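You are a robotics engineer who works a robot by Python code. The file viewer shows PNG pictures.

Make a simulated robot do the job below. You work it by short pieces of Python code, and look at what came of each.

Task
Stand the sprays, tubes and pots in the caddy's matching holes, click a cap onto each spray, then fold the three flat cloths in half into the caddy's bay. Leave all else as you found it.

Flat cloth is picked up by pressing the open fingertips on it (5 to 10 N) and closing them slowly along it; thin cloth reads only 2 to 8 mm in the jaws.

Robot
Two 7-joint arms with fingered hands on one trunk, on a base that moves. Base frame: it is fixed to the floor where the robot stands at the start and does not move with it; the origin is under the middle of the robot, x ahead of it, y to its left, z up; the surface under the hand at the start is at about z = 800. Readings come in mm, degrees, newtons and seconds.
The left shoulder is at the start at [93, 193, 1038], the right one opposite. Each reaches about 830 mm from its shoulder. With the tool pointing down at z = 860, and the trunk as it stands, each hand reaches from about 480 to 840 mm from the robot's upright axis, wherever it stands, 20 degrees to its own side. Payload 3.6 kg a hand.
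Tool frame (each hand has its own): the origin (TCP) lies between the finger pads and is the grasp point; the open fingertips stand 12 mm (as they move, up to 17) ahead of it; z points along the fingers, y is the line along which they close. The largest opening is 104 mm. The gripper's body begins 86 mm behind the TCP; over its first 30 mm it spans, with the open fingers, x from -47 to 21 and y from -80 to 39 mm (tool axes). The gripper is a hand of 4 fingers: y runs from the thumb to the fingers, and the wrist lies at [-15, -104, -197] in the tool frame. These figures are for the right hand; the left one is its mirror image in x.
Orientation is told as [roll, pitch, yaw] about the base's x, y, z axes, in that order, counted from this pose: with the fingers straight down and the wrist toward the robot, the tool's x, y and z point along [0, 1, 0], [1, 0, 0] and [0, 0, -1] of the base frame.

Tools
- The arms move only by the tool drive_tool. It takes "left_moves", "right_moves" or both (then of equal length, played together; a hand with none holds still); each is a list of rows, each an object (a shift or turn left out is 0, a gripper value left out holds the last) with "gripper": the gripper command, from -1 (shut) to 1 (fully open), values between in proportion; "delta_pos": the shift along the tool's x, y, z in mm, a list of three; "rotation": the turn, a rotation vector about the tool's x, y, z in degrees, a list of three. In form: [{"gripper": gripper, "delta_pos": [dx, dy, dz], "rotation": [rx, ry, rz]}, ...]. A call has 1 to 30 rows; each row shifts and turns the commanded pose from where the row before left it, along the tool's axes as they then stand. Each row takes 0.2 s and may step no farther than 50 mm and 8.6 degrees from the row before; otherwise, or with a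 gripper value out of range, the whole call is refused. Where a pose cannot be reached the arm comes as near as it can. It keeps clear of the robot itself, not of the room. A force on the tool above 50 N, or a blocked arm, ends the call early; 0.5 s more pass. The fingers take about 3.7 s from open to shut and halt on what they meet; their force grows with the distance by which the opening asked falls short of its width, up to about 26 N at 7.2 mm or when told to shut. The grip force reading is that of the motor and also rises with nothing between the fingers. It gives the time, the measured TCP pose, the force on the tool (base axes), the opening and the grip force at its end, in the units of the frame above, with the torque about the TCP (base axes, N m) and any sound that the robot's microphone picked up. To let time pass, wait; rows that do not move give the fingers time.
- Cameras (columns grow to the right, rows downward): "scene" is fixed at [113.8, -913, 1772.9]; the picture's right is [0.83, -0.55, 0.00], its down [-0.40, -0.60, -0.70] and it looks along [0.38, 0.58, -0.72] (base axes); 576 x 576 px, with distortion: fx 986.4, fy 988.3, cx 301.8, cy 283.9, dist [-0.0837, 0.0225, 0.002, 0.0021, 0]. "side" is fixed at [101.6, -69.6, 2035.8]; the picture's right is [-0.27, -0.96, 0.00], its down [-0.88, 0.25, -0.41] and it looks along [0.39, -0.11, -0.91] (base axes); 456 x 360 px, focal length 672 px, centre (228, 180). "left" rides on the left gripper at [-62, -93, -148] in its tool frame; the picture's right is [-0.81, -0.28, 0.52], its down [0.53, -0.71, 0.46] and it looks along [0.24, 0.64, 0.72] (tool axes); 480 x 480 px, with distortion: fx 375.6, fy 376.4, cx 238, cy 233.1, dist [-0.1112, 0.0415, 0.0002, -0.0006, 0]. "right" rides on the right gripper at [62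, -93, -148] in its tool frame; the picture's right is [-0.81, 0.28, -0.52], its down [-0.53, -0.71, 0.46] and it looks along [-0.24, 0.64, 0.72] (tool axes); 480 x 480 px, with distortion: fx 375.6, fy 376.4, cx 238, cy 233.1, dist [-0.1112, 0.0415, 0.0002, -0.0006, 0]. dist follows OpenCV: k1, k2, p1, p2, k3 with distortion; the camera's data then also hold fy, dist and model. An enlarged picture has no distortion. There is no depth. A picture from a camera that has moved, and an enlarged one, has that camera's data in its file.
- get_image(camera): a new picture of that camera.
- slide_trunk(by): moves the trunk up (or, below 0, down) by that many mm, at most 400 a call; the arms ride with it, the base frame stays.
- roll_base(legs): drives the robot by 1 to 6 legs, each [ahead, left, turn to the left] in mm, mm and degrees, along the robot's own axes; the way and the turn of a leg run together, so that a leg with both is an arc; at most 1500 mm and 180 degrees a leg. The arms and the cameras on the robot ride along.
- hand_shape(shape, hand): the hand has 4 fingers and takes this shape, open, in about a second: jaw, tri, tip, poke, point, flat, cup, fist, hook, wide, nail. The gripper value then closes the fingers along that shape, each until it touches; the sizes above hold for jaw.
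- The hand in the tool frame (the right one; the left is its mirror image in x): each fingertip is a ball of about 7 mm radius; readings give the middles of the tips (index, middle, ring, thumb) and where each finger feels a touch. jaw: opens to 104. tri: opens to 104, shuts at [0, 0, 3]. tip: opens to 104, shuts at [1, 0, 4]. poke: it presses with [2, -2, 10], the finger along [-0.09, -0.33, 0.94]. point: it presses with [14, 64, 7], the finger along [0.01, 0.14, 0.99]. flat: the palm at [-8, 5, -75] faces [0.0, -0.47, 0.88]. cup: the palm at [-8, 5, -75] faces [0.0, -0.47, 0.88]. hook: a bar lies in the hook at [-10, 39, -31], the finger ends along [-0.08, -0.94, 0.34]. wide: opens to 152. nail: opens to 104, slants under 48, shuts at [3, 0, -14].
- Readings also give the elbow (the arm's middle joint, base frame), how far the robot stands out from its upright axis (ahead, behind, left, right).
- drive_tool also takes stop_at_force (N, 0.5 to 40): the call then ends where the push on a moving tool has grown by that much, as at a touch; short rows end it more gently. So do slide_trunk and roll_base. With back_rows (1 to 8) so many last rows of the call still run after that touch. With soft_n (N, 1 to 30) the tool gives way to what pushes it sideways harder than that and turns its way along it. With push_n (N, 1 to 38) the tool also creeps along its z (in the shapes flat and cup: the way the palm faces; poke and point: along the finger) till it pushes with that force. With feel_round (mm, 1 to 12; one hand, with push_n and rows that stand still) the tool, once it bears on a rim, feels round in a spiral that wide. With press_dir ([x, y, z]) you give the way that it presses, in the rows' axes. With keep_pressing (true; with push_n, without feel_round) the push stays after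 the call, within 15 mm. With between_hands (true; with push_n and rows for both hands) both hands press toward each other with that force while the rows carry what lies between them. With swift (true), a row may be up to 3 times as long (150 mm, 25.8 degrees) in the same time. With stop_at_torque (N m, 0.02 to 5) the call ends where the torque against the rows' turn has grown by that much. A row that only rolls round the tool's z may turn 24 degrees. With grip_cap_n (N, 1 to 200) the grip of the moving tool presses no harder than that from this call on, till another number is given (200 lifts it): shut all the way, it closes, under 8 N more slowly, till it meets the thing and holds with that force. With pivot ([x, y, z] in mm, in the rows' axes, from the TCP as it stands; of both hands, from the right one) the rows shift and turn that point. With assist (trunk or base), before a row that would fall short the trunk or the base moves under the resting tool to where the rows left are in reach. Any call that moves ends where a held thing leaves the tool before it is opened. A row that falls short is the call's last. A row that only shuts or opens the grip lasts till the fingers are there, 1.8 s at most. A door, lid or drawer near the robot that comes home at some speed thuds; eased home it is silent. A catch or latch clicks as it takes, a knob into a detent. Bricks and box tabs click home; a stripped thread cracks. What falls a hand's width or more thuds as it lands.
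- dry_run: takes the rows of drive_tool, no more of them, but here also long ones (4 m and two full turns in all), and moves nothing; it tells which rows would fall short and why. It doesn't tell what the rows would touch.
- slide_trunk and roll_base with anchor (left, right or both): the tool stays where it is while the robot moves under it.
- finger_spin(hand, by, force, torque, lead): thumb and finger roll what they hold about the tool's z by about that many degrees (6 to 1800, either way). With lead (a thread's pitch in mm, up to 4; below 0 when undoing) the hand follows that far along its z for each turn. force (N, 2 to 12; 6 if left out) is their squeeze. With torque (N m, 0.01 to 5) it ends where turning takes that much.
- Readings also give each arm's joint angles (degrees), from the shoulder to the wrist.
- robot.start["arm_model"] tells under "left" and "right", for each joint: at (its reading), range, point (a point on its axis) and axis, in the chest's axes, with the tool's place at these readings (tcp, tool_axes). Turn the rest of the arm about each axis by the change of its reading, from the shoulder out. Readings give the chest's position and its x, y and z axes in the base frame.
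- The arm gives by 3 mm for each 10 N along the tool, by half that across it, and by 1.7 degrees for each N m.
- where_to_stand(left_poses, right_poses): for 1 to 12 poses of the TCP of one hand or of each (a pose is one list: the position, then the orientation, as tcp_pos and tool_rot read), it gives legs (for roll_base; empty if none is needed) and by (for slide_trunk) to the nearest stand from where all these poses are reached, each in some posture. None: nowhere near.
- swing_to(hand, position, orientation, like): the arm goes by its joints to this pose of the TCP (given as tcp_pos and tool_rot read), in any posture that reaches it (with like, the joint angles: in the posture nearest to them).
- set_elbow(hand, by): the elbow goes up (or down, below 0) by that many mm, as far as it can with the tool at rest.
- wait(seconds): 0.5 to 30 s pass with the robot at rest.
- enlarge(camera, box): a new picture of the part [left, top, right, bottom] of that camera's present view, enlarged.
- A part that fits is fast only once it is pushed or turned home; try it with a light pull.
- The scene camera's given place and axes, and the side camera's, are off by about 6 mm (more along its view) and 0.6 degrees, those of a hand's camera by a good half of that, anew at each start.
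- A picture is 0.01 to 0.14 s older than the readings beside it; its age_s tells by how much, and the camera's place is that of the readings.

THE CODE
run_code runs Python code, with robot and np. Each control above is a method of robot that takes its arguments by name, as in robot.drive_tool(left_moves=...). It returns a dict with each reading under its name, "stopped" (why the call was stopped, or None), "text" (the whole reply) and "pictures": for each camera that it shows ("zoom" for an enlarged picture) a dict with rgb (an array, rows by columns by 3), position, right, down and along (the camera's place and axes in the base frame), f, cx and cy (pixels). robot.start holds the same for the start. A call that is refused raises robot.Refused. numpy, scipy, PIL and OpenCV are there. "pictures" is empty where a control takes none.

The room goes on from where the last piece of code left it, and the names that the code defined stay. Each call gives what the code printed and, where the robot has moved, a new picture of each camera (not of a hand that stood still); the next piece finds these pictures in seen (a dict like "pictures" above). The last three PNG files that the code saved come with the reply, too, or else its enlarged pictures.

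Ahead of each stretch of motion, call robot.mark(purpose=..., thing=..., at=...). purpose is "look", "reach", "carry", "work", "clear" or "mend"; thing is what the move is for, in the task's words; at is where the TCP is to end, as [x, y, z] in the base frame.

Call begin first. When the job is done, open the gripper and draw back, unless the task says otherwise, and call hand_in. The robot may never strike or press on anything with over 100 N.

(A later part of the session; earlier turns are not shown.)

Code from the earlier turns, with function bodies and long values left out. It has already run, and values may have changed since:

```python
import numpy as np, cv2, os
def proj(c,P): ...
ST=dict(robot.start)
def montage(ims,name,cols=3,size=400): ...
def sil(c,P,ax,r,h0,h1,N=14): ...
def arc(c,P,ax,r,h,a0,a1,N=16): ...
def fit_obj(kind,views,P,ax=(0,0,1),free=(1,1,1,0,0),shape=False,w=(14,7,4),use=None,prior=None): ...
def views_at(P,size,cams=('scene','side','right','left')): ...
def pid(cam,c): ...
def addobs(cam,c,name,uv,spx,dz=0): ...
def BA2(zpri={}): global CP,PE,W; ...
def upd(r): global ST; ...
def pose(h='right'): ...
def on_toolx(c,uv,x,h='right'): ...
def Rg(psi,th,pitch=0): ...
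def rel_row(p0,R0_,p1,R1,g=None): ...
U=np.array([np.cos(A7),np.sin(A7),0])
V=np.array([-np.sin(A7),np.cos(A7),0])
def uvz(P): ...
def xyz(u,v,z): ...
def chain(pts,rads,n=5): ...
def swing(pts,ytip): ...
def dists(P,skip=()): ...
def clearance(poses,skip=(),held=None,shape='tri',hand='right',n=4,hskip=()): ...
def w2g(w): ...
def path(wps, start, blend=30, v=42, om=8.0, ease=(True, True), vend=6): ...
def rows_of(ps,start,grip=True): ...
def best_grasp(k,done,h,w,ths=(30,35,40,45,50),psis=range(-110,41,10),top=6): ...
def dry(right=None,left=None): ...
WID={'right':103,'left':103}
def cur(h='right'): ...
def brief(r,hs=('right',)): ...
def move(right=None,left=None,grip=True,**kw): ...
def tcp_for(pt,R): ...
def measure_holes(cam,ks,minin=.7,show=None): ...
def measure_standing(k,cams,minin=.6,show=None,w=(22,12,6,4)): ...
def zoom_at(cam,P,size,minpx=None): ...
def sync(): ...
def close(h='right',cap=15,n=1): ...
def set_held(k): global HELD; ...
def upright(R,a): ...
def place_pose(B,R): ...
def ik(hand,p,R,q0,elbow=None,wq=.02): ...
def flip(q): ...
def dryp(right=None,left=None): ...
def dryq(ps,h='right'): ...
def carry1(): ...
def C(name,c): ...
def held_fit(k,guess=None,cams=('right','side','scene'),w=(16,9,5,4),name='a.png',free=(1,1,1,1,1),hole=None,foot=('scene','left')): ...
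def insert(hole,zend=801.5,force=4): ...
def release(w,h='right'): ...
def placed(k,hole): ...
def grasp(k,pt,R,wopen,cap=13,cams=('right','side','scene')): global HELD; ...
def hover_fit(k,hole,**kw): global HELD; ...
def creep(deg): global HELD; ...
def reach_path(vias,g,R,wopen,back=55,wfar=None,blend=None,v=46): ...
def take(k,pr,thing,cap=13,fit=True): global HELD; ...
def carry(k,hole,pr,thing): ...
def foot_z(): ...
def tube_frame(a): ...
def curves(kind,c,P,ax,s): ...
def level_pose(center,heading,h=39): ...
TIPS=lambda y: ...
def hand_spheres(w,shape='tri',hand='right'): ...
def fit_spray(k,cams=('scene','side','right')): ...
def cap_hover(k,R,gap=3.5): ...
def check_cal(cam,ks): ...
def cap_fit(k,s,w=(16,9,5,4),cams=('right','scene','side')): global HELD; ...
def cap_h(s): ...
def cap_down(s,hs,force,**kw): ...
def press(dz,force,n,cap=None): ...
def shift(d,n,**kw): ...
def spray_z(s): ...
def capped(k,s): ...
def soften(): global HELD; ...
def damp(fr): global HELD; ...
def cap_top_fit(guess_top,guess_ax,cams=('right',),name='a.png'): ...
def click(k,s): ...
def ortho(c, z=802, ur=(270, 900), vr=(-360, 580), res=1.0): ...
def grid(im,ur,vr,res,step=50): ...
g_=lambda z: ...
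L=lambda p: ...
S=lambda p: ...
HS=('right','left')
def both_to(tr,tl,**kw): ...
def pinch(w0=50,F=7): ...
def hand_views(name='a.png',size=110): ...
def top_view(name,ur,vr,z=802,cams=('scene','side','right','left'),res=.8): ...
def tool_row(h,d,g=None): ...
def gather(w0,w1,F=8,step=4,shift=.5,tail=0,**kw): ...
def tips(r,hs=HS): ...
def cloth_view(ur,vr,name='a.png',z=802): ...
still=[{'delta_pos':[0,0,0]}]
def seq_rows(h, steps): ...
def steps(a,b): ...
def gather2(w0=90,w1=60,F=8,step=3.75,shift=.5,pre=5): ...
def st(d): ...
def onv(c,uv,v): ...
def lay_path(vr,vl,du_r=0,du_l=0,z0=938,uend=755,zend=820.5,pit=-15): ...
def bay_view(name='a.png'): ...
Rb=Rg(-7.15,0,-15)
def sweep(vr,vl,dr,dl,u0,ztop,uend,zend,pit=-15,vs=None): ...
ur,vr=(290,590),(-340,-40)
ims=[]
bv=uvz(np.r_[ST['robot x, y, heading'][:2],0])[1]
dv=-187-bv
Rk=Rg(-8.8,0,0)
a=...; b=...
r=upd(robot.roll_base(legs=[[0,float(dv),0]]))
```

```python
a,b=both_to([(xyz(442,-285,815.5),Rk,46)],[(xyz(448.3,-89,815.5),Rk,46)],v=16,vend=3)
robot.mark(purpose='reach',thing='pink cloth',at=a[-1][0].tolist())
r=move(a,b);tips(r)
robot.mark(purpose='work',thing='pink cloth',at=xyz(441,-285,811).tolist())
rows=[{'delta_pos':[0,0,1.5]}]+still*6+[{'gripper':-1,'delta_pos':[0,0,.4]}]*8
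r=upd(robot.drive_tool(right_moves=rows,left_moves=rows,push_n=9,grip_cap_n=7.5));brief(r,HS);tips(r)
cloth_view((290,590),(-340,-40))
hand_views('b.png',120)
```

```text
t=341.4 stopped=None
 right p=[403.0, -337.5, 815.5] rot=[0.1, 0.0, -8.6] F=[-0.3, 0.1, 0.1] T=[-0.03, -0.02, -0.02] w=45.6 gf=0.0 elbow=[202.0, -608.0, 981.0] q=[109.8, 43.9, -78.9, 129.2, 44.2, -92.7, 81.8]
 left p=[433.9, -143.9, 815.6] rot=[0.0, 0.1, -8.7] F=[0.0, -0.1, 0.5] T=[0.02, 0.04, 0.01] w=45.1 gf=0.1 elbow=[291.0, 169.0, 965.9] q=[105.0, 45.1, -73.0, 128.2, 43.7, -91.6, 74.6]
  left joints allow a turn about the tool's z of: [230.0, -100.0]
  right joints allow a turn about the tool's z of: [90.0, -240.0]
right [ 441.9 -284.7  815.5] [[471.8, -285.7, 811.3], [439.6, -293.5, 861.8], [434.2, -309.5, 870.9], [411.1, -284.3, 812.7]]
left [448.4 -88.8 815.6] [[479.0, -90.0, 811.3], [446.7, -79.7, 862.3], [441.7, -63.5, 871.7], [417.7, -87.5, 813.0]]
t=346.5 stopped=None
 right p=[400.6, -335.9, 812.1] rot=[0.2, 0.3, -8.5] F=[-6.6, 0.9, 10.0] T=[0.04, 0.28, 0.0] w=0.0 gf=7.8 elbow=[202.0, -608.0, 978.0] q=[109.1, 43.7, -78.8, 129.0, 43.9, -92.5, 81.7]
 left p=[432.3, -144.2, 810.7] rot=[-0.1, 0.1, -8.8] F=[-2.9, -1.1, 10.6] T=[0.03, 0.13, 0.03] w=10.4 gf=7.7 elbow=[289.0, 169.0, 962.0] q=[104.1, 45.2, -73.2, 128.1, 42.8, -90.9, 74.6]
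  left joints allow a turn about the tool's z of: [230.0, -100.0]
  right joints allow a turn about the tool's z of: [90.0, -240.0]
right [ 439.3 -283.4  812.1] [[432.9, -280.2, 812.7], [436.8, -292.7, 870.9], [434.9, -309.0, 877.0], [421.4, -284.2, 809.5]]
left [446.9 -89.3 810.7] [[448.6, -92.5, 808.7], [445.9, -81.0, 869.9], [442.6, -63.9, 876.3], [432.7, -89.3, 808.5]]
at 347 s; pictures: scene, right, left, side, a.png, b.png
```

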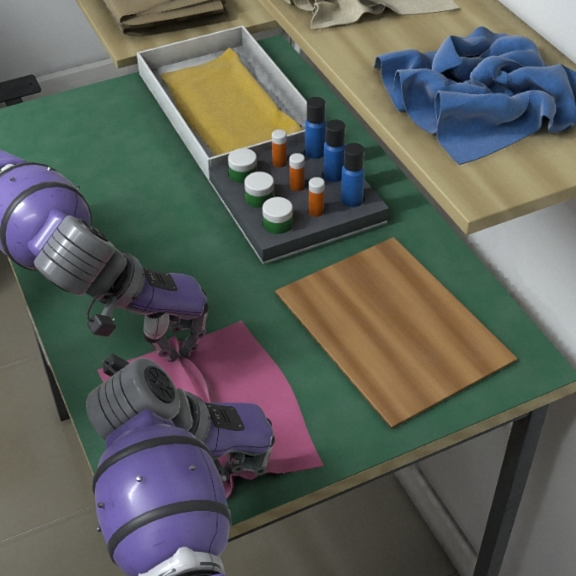

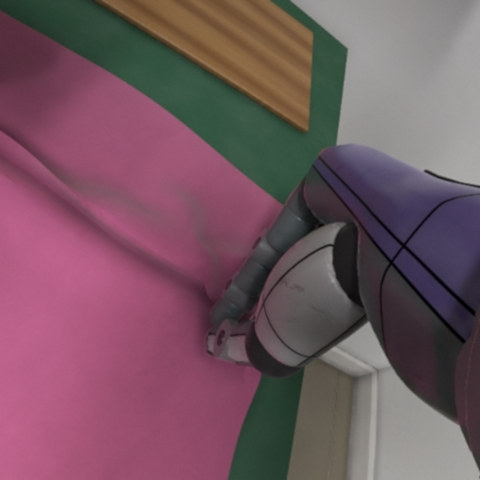

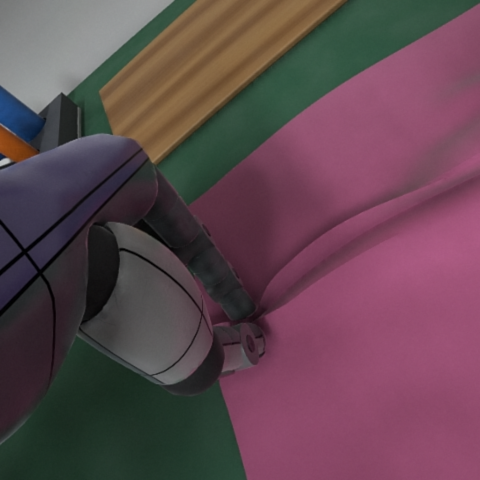

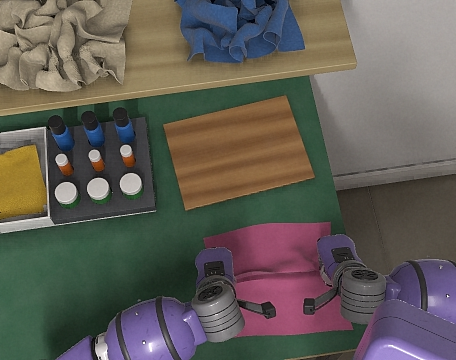

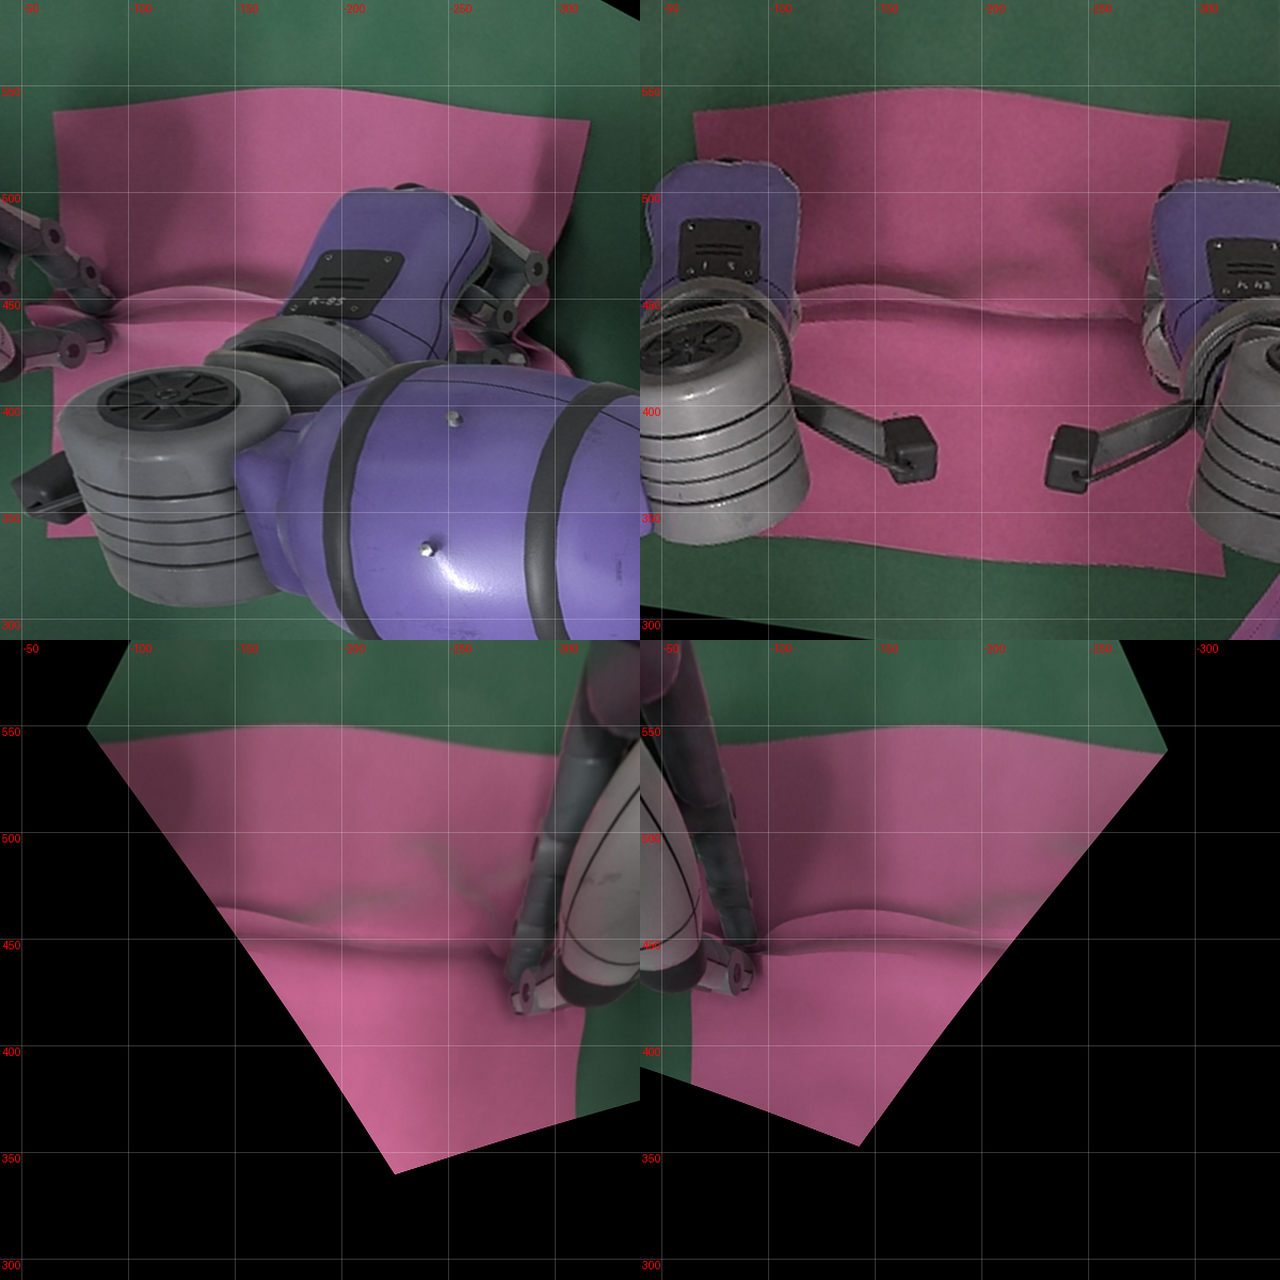

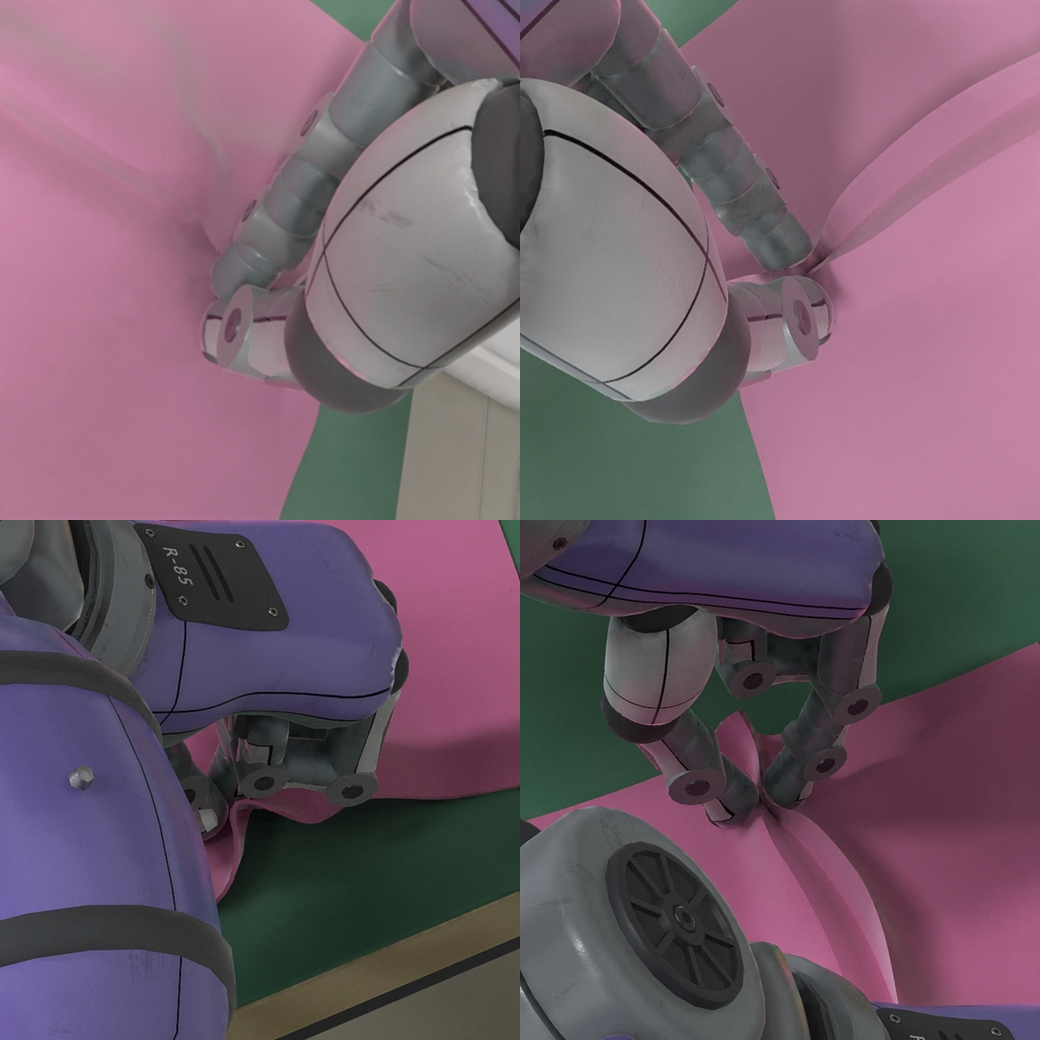

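```python
robot.mark(purpose='carry',thing='pink cloth',at=xyz(440,-284,836).tolist())
rows=[{'gripper':-1}]
r=upd(robot.drive_tool(right_moves=rows,left_moves=rows,push_n=4,grip_cap_n=16));brief(r,HS);tips(r)
rows=[{'gripper':-1,'delta_pos':[0,0,-d]} for d in(3,5,7,7,5)]
r=upd(robot.drive_tool(right_moves=rows,left_moves=rows));brief(r,HS);tips(r)
WID.update(right=0,left=0)
cloth_view((290,590),(-340,-40))
hand_views('b.png',140)
```

```text
t=347.3 stopped=None
 right p=[401.8, -336.6, 811.8] rot=[0.2, 0.1, -8.6] F=[-2.3, 2.3, 4.2] T=[-0.01, 0.08, -0.05] w=0.0 gf=16.2 elbow=[202.0, -608.0, 978.0] q=[109.0, 43.8, -78.8, 129.1, 43.7, -92.5, 81.8]
 left p=[433.1, -145.0, 811.4] rot=[-0.1, 0.1, -8.8] F=[-2.3, -1.2, 6.9] T=[0.01, 0.07, 0.01] w=6.2 gf=15.9 elbow=[290.0, 169.0, 963.0] q=[104.2, 45.0, -73.0, 128.1, 42.9, -91.2, 74.6]
  left joints allow a turn about the tool's z of: [230.0, -100.0]
  right joints allow a turn about the tool's z of: [90.0, -240.0]
right [ 440.6 -284.   811.8] [[432.4, -279.6, 811.9], [437.8, -293.2, 870.6], [435.9, -309.5, 876.7], [425.8, -285.8, 810.0]]
left [447.8 -90.  811.4] [[448.7, -92.4, 808.7], [446.6, -81.6, 869.7], [443.5, -64.6, 877.0], [433.7, -89.5, 809.3]]
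t=348.6 stopped=stopped in row 4 (right hand): the held thing left the tool; the commanded pose is now the measured one
 right p=[403.3, -337.1, 829.0] rot=[0.1, 0.0, -8.7] F=[-0.2, -0.2, 0.0] T=[0.01, 0.0, 0.01] w=0.0 gf=6.8 elbow=[204.0, -607.0, 986.0] q=[110.7, 43.6, -77.0, 129.3, 46.1, -94.2, 81.1]
 left p=[434.1, -143.2, 826.8] rot=[0.0, 0.1, -8.7] F=[0.5, -0.5, 0.7] T=[-0.03, -0.04, 0.0] w=0.8 gf=15.5 elbow=[292.0, 168.0, 970.0] q=[105.7, 45.0, -71.4, 128.5, 45.3, -92.9, 74.0]
  left joints allow a turn about the tool's z of: [230.0, -100.0]
  right joints allow a turn about the tool's z of: [90.0, -240.0]
  stopped in row 4 (right hand): the held thing left the tool; the commanded pose is now the measured one
right [ 442.1 -284.3  829. ] [[436.3, -280.2, 828.6], [439.3, -293.4, 887.8], [437.3, -309.7, 894.0], [430.9, -287.8, 827.4]]
left [448.5 -88.1 826.8] [[448.3, -90.7, 824.0], [447.2, -80.4, 885.8], [444.2, -62.8, 892.4], [435.7, -88.0, 824.0]]
at 349 s; pictures: scene, right, left, side, a.png, b.png
```

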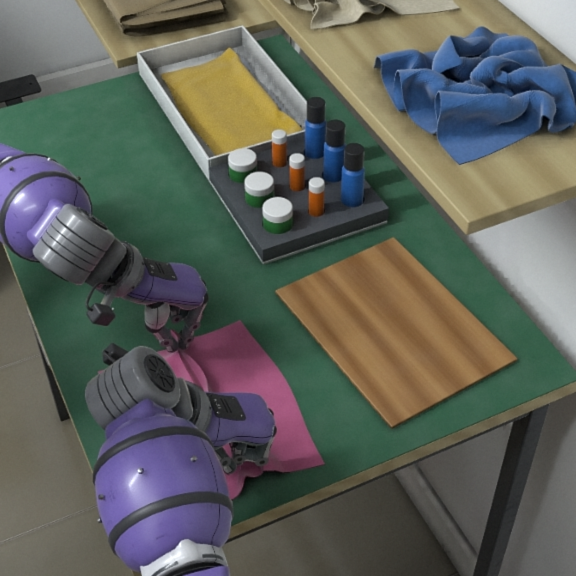

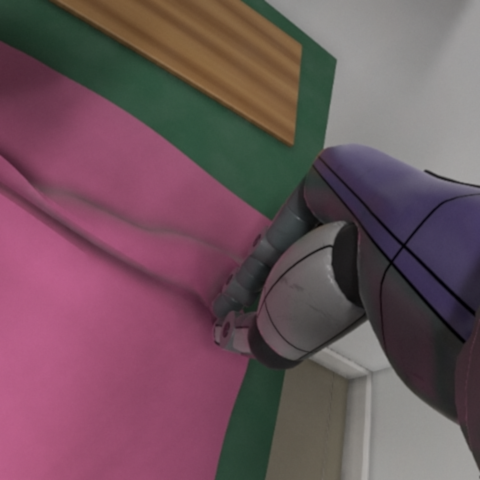

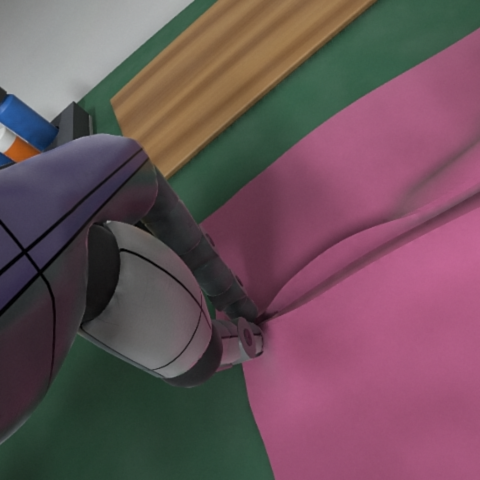

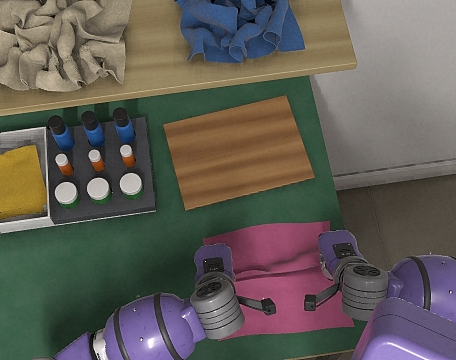

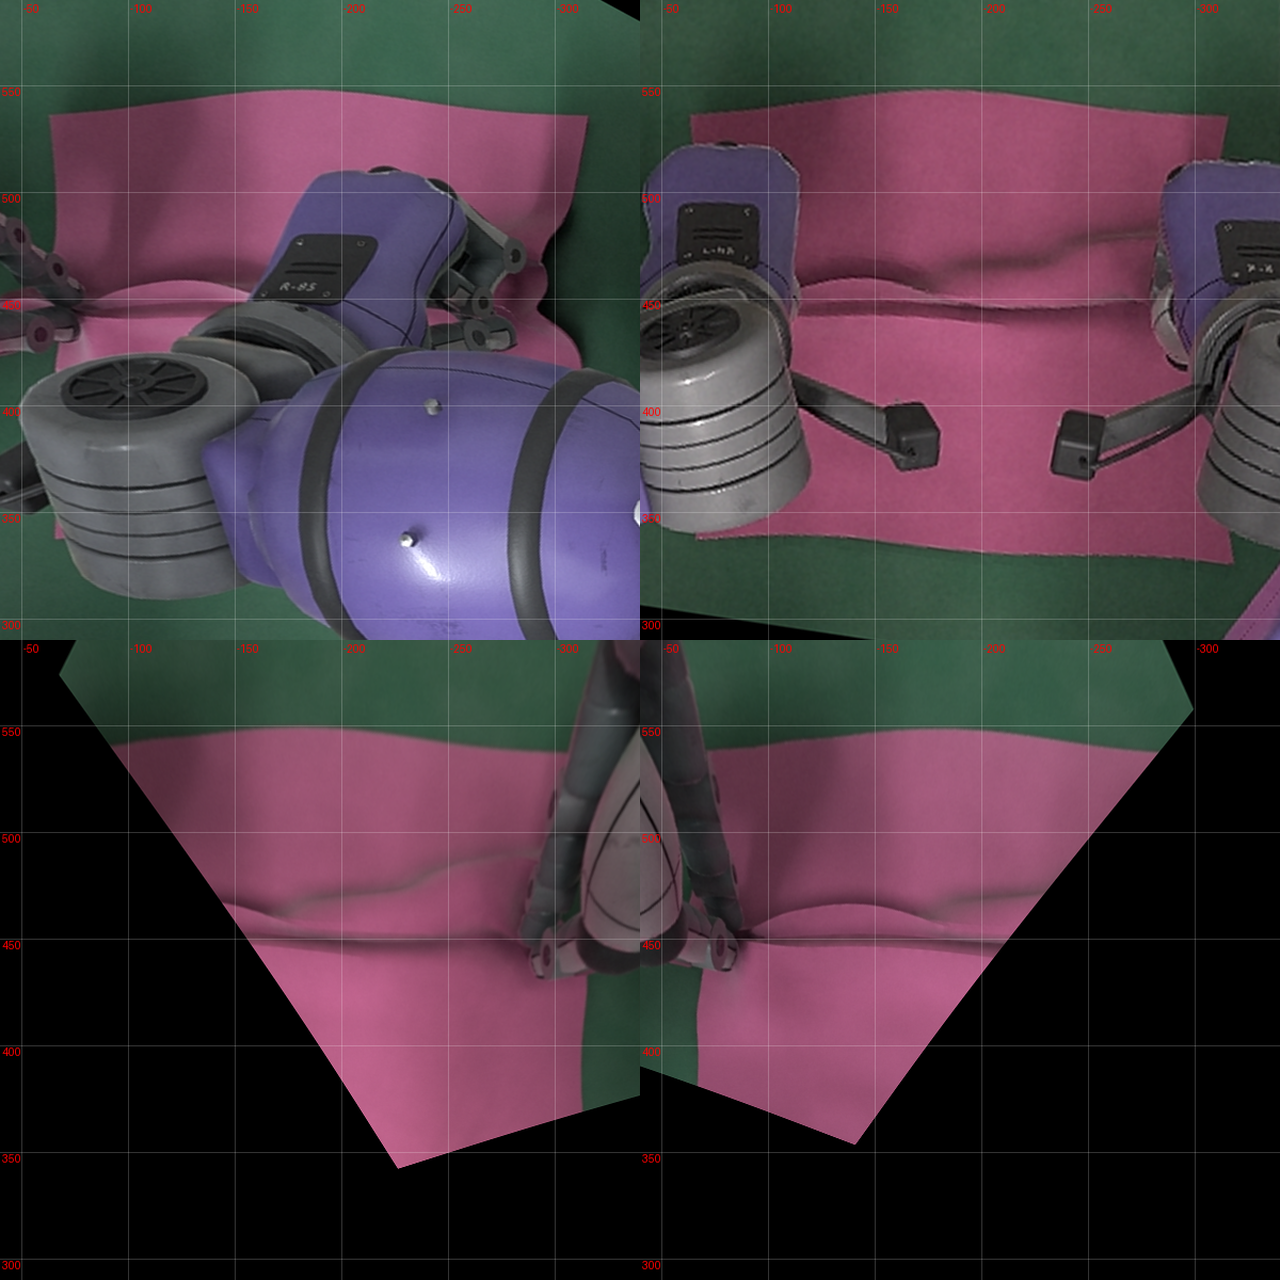

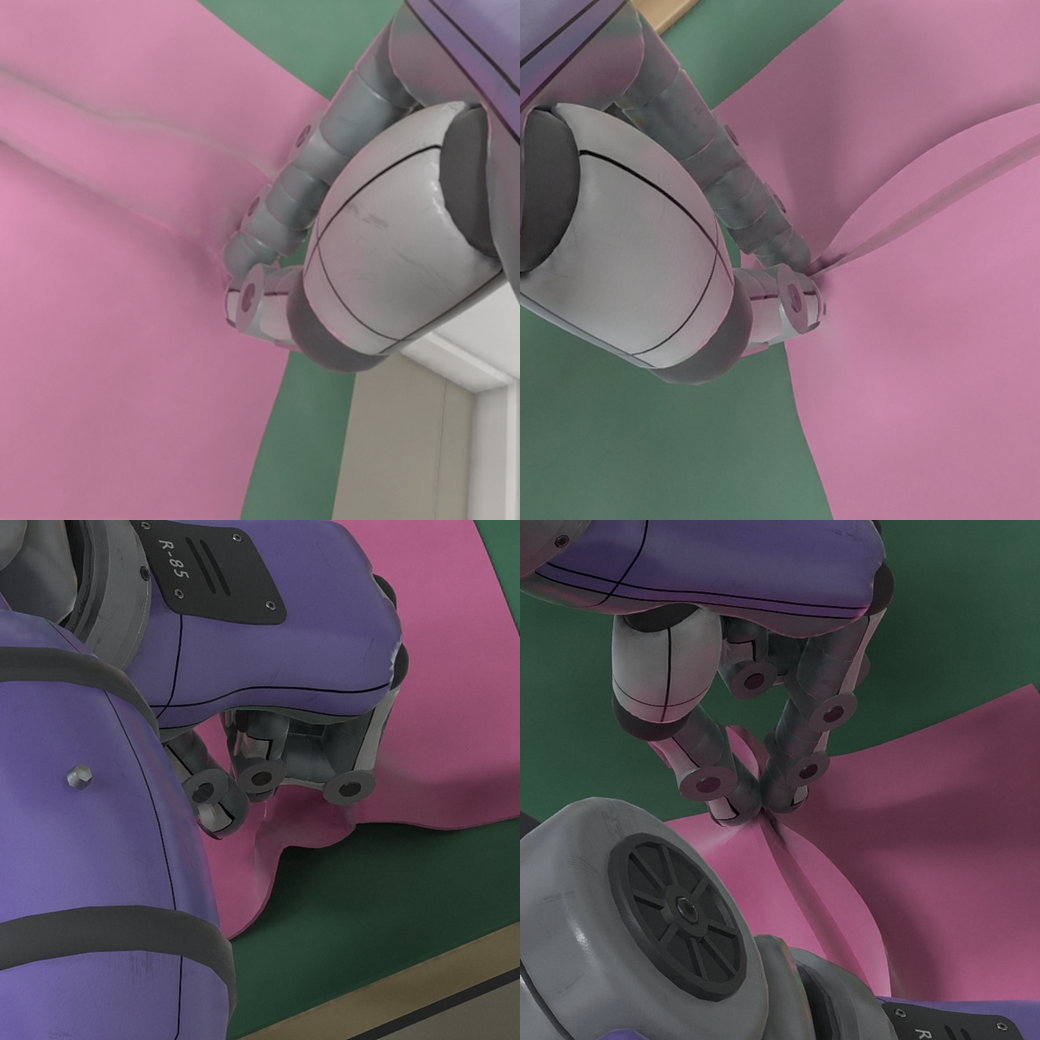

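```python
P=xyz(450,-280,810)
ims=[]
for n,s in(('scene',130),('side',150),('right',130),('left',130)):
    z=zoom_at(n,P,s)
    if z is None: continue
    c=C(n,z);im=cv2.resize(g_(z),None,fx=640/z['rgb'].shape[1],fy=640/z['rgb'].shape[1]);k=640/z['rgb'].shape[1]
    for u in range(400,510,20):
        for v in(-260,-285,-312):
            q=proj(c,xyz(u,v,802))[0]*k;cv2.circle(im,(int(q[0]),int(q[1])),2,(255,255,0),-1)
            if v==-312: cv2.putText(im,str(u),(int(q[0])+3,int(q[1])+12),0,.4,(255,255,0),1)
    ims.append(im)
montage(ims,'a.png',2,640)
```

```text
at 349 s; pictures: a.png
```

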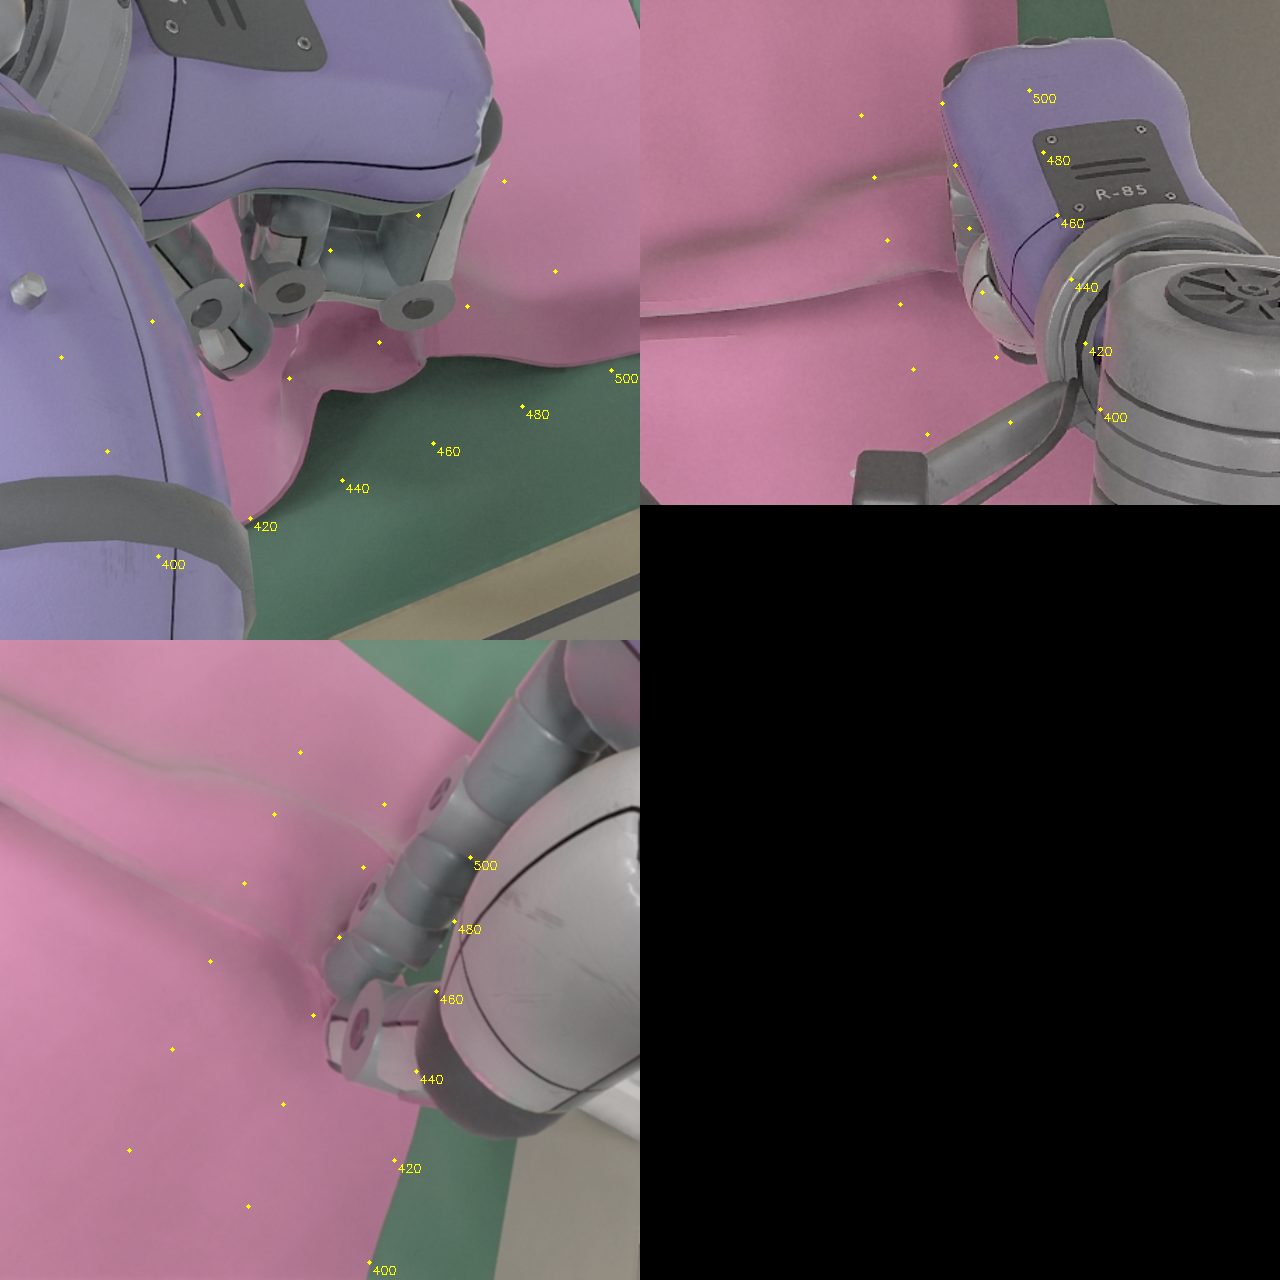

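```python
robot.mark(purpose='mend',thing='pink cloth',at=xyz(444,-284,813).tolist())
p0=uvz(pose('right')[0])
rows=[tool_row('right',[0,0,2],w2g(25))]+[tool_row('right',U*.5+[0,0,.3],w2g(25))]*4+[tool_row('right',[0,0,-d]) for d in(5,6,5,2.7)]
r=upd(robot.drive_tool(right_moves=rows,grip_cap_n=7.5));brief(r);tips(r,('right',))
hand_views('a.png',120)
r=upd(robot.drive_tool(right_moves=[{'gripper':-1}]*2,grip_cap_n=7.5));brief(r);tips(r,('right',))
hand_views('b.png',120)
```

```text
t=351.3 stopped=None
 right p=[405.4, -337.3, 813.4] rot=[0.1, -0.1, -8.7] F=[-0.2, -0.1, 0.5] T=[0.0, 0.01, 0.01] w=25.5 gf=0.1 elbow=[202.0, -607.0, 977.0] q=[108.7, 43.6, -78.0, 128.6, 43.5, -92.8, 81.1]
  right joints allow a turn about the tool's z of: [90.0, -240.0]
right [ 444.2 -284.2  813.4] [[463.9, -284.4, 810.0], [441.1, -292.3, 861.7], [436.8, -308.5, 867.5], [424.5, -283.8, 810.4]]
t=353.6 stopped=None
 right p=[405.3, -337.2, 813.5] rot=[0.1, -0.1, -8.6] F=[0.2, -0.2, 0.5] T=[0.0, 0.02, 0.01] w=0.0 gf=7.2 elbow=[202.0, -607.0, 977.0] q=[108.7, 43.5, -78.0, 128.6, 43.5, -92.8, 81.1]
  left_mean force: [-0.15, -0.2, 0.31]
  right_mean force: [-0.03, -0.31, 0.66]
  right joints allow a turn about the tool's z of: [90.0, -240.0]
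right [ 444.1 -284.1  813.5] [[446.6, -282.7, 809.5], [441.5, -292.9, 867.8], [436.3, -308.5, 874.1], [437.9, -285.5, 810.5]]
at 354 s; pictures: scene, right, side, a.png, b.png
```

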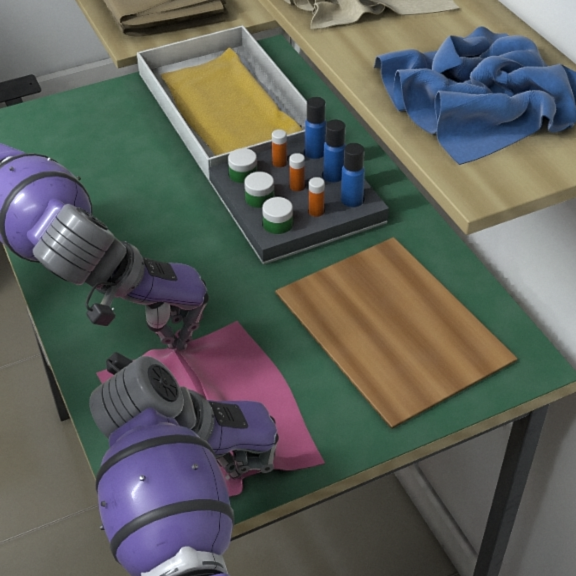

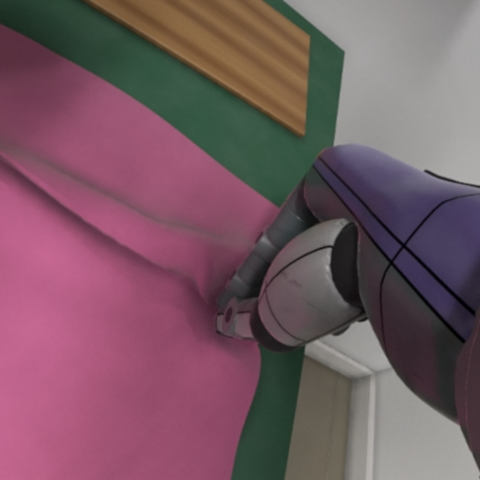

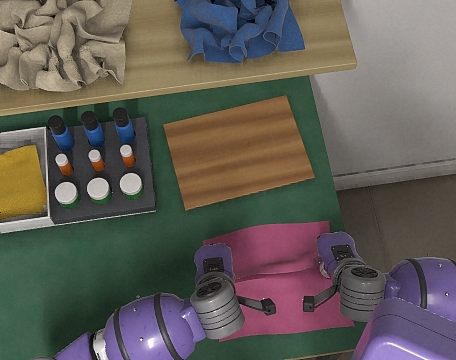

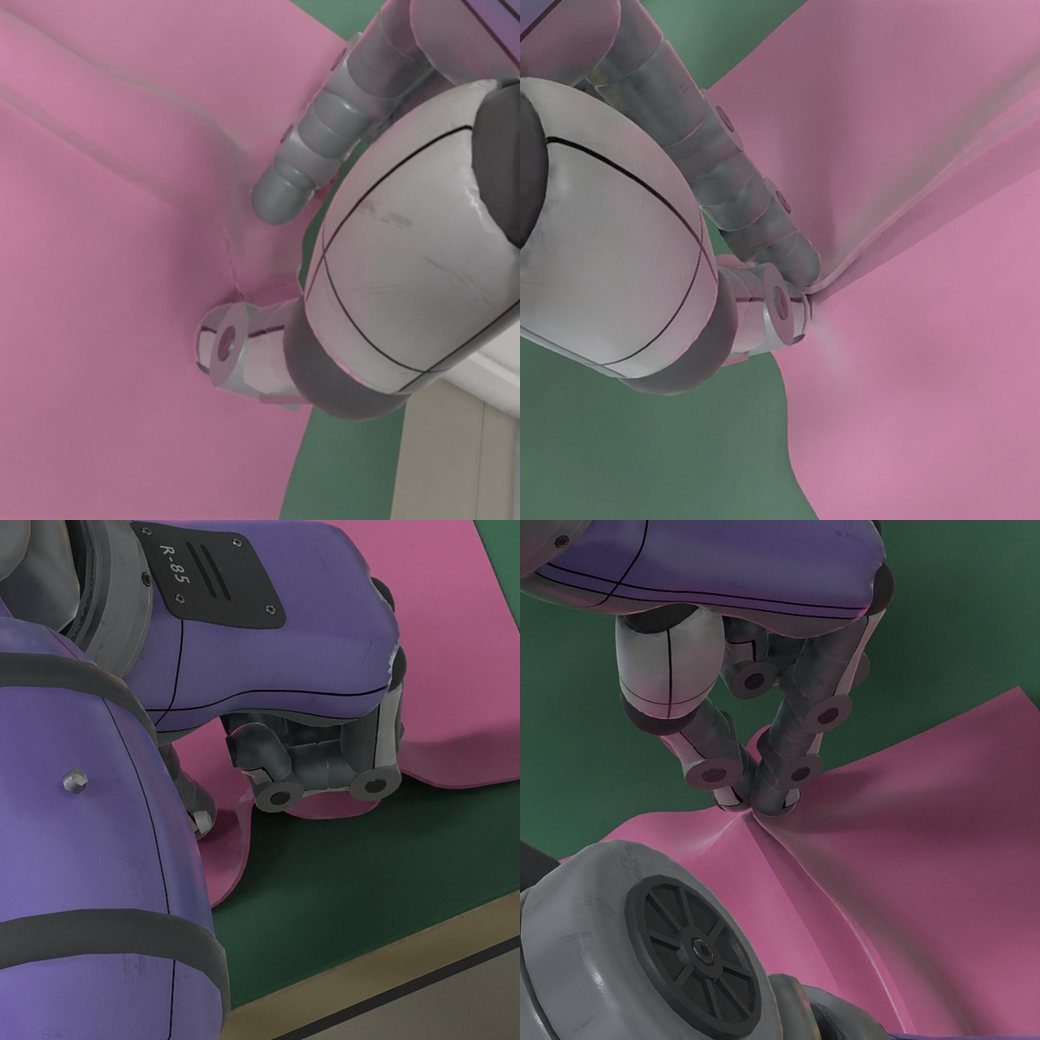

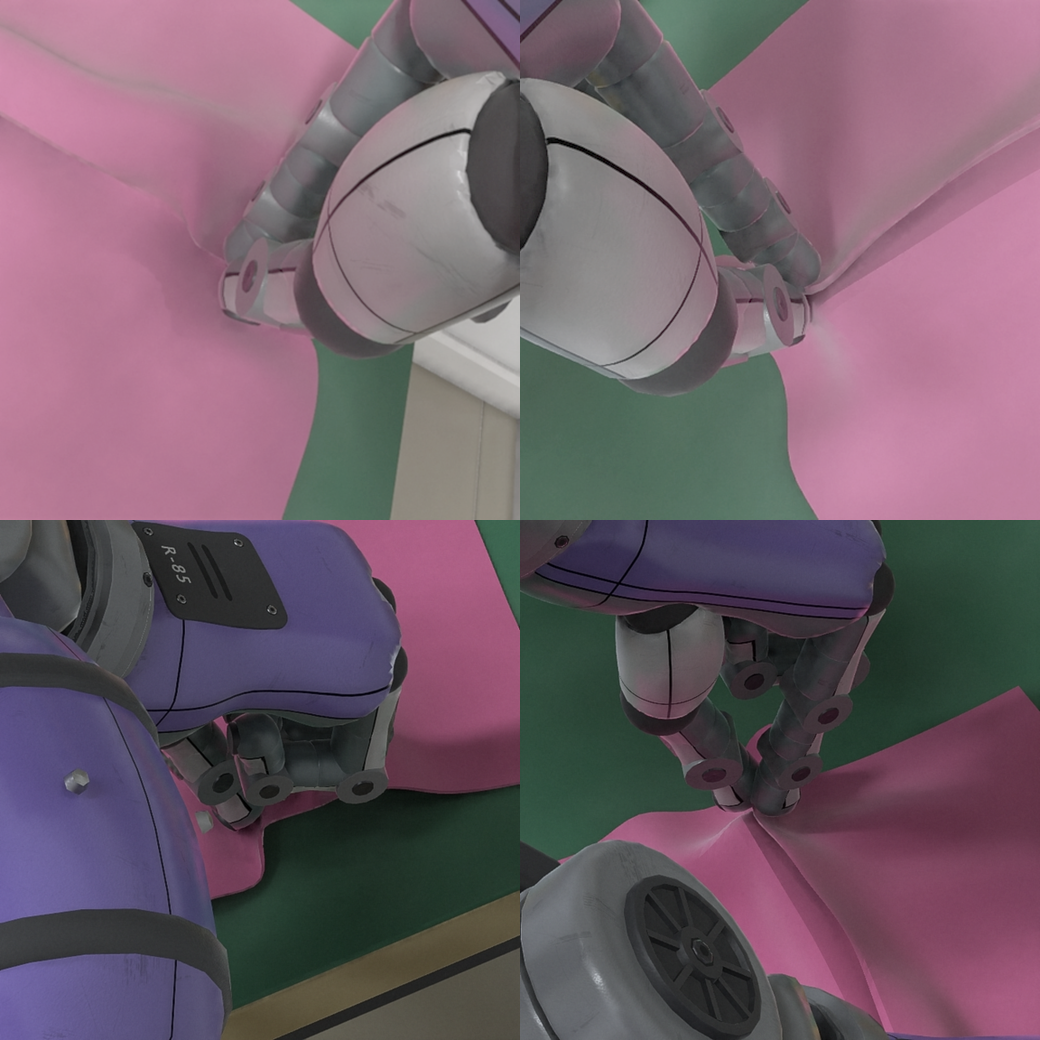

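```python
robot.mark(purpose='carry',thing='pink cloth',at=xyz(444,-284,828).tolist())
r=upd(robot.drive_tool(right_moves=[{'gripper':-1,'delta_pos':[0,0,-d]} for d in(3,4,4,3)]));brief(r,HS);tips(r)
ims=[g_(zoom_at(h,pose(h)[0],70)) for h in HS]+[g_(zoom_at('scene',pose(h)[0],100)) for h in HS]
montage(ims,'b.png',2,600)
cloth_view((290,590),(-340,-40))
```

```text
t=354.9 stopped=None
 right p=[405.0, -337.5, 827.7] rot=[0.1, -0.1, -8.6] F=[0.0, 0.1, -0.2] T=[-0.03, 0.0, 0.0] w=0.0 gf=3.3 elbow=[204.0, -607.0, 983.0] q=[110.0, 43.5, -76.5, 129.0, 45.7, -94.2, 80.6]
 left p=[434.0, -143.3, 826.6] rot=[0.0, 0.1, -8.7] F=[-0.1, -0.2, 0.3] T=[0.03, 0.0, -0.01] w=0.0 gf=15.9 elbow=[292.0, 168.0, 969.0] q=[105.7, 45.0, -71.5, 128.4, 45.3, -92.8, 73.9]
  right joints allow a turn about the tool's z of: [90.0, -240.0]
right [ 443.9 -284.5  827.7] [[446.3, -283.0, 823.7], [441.1, -292.1, 882.7], [437.6, -309.7, 890.5], [436.2, -286.0, 823.9]]
left [448.5 -88.2 826.6] [[444.8, -91.7, 823.9], [447.1, -80.5, 885.6], [444.2, -62.9, 892.2], [439.0, -83.1, 823.1]]
at 359 s; pictures: scene, right, side, b.png, a.png
```

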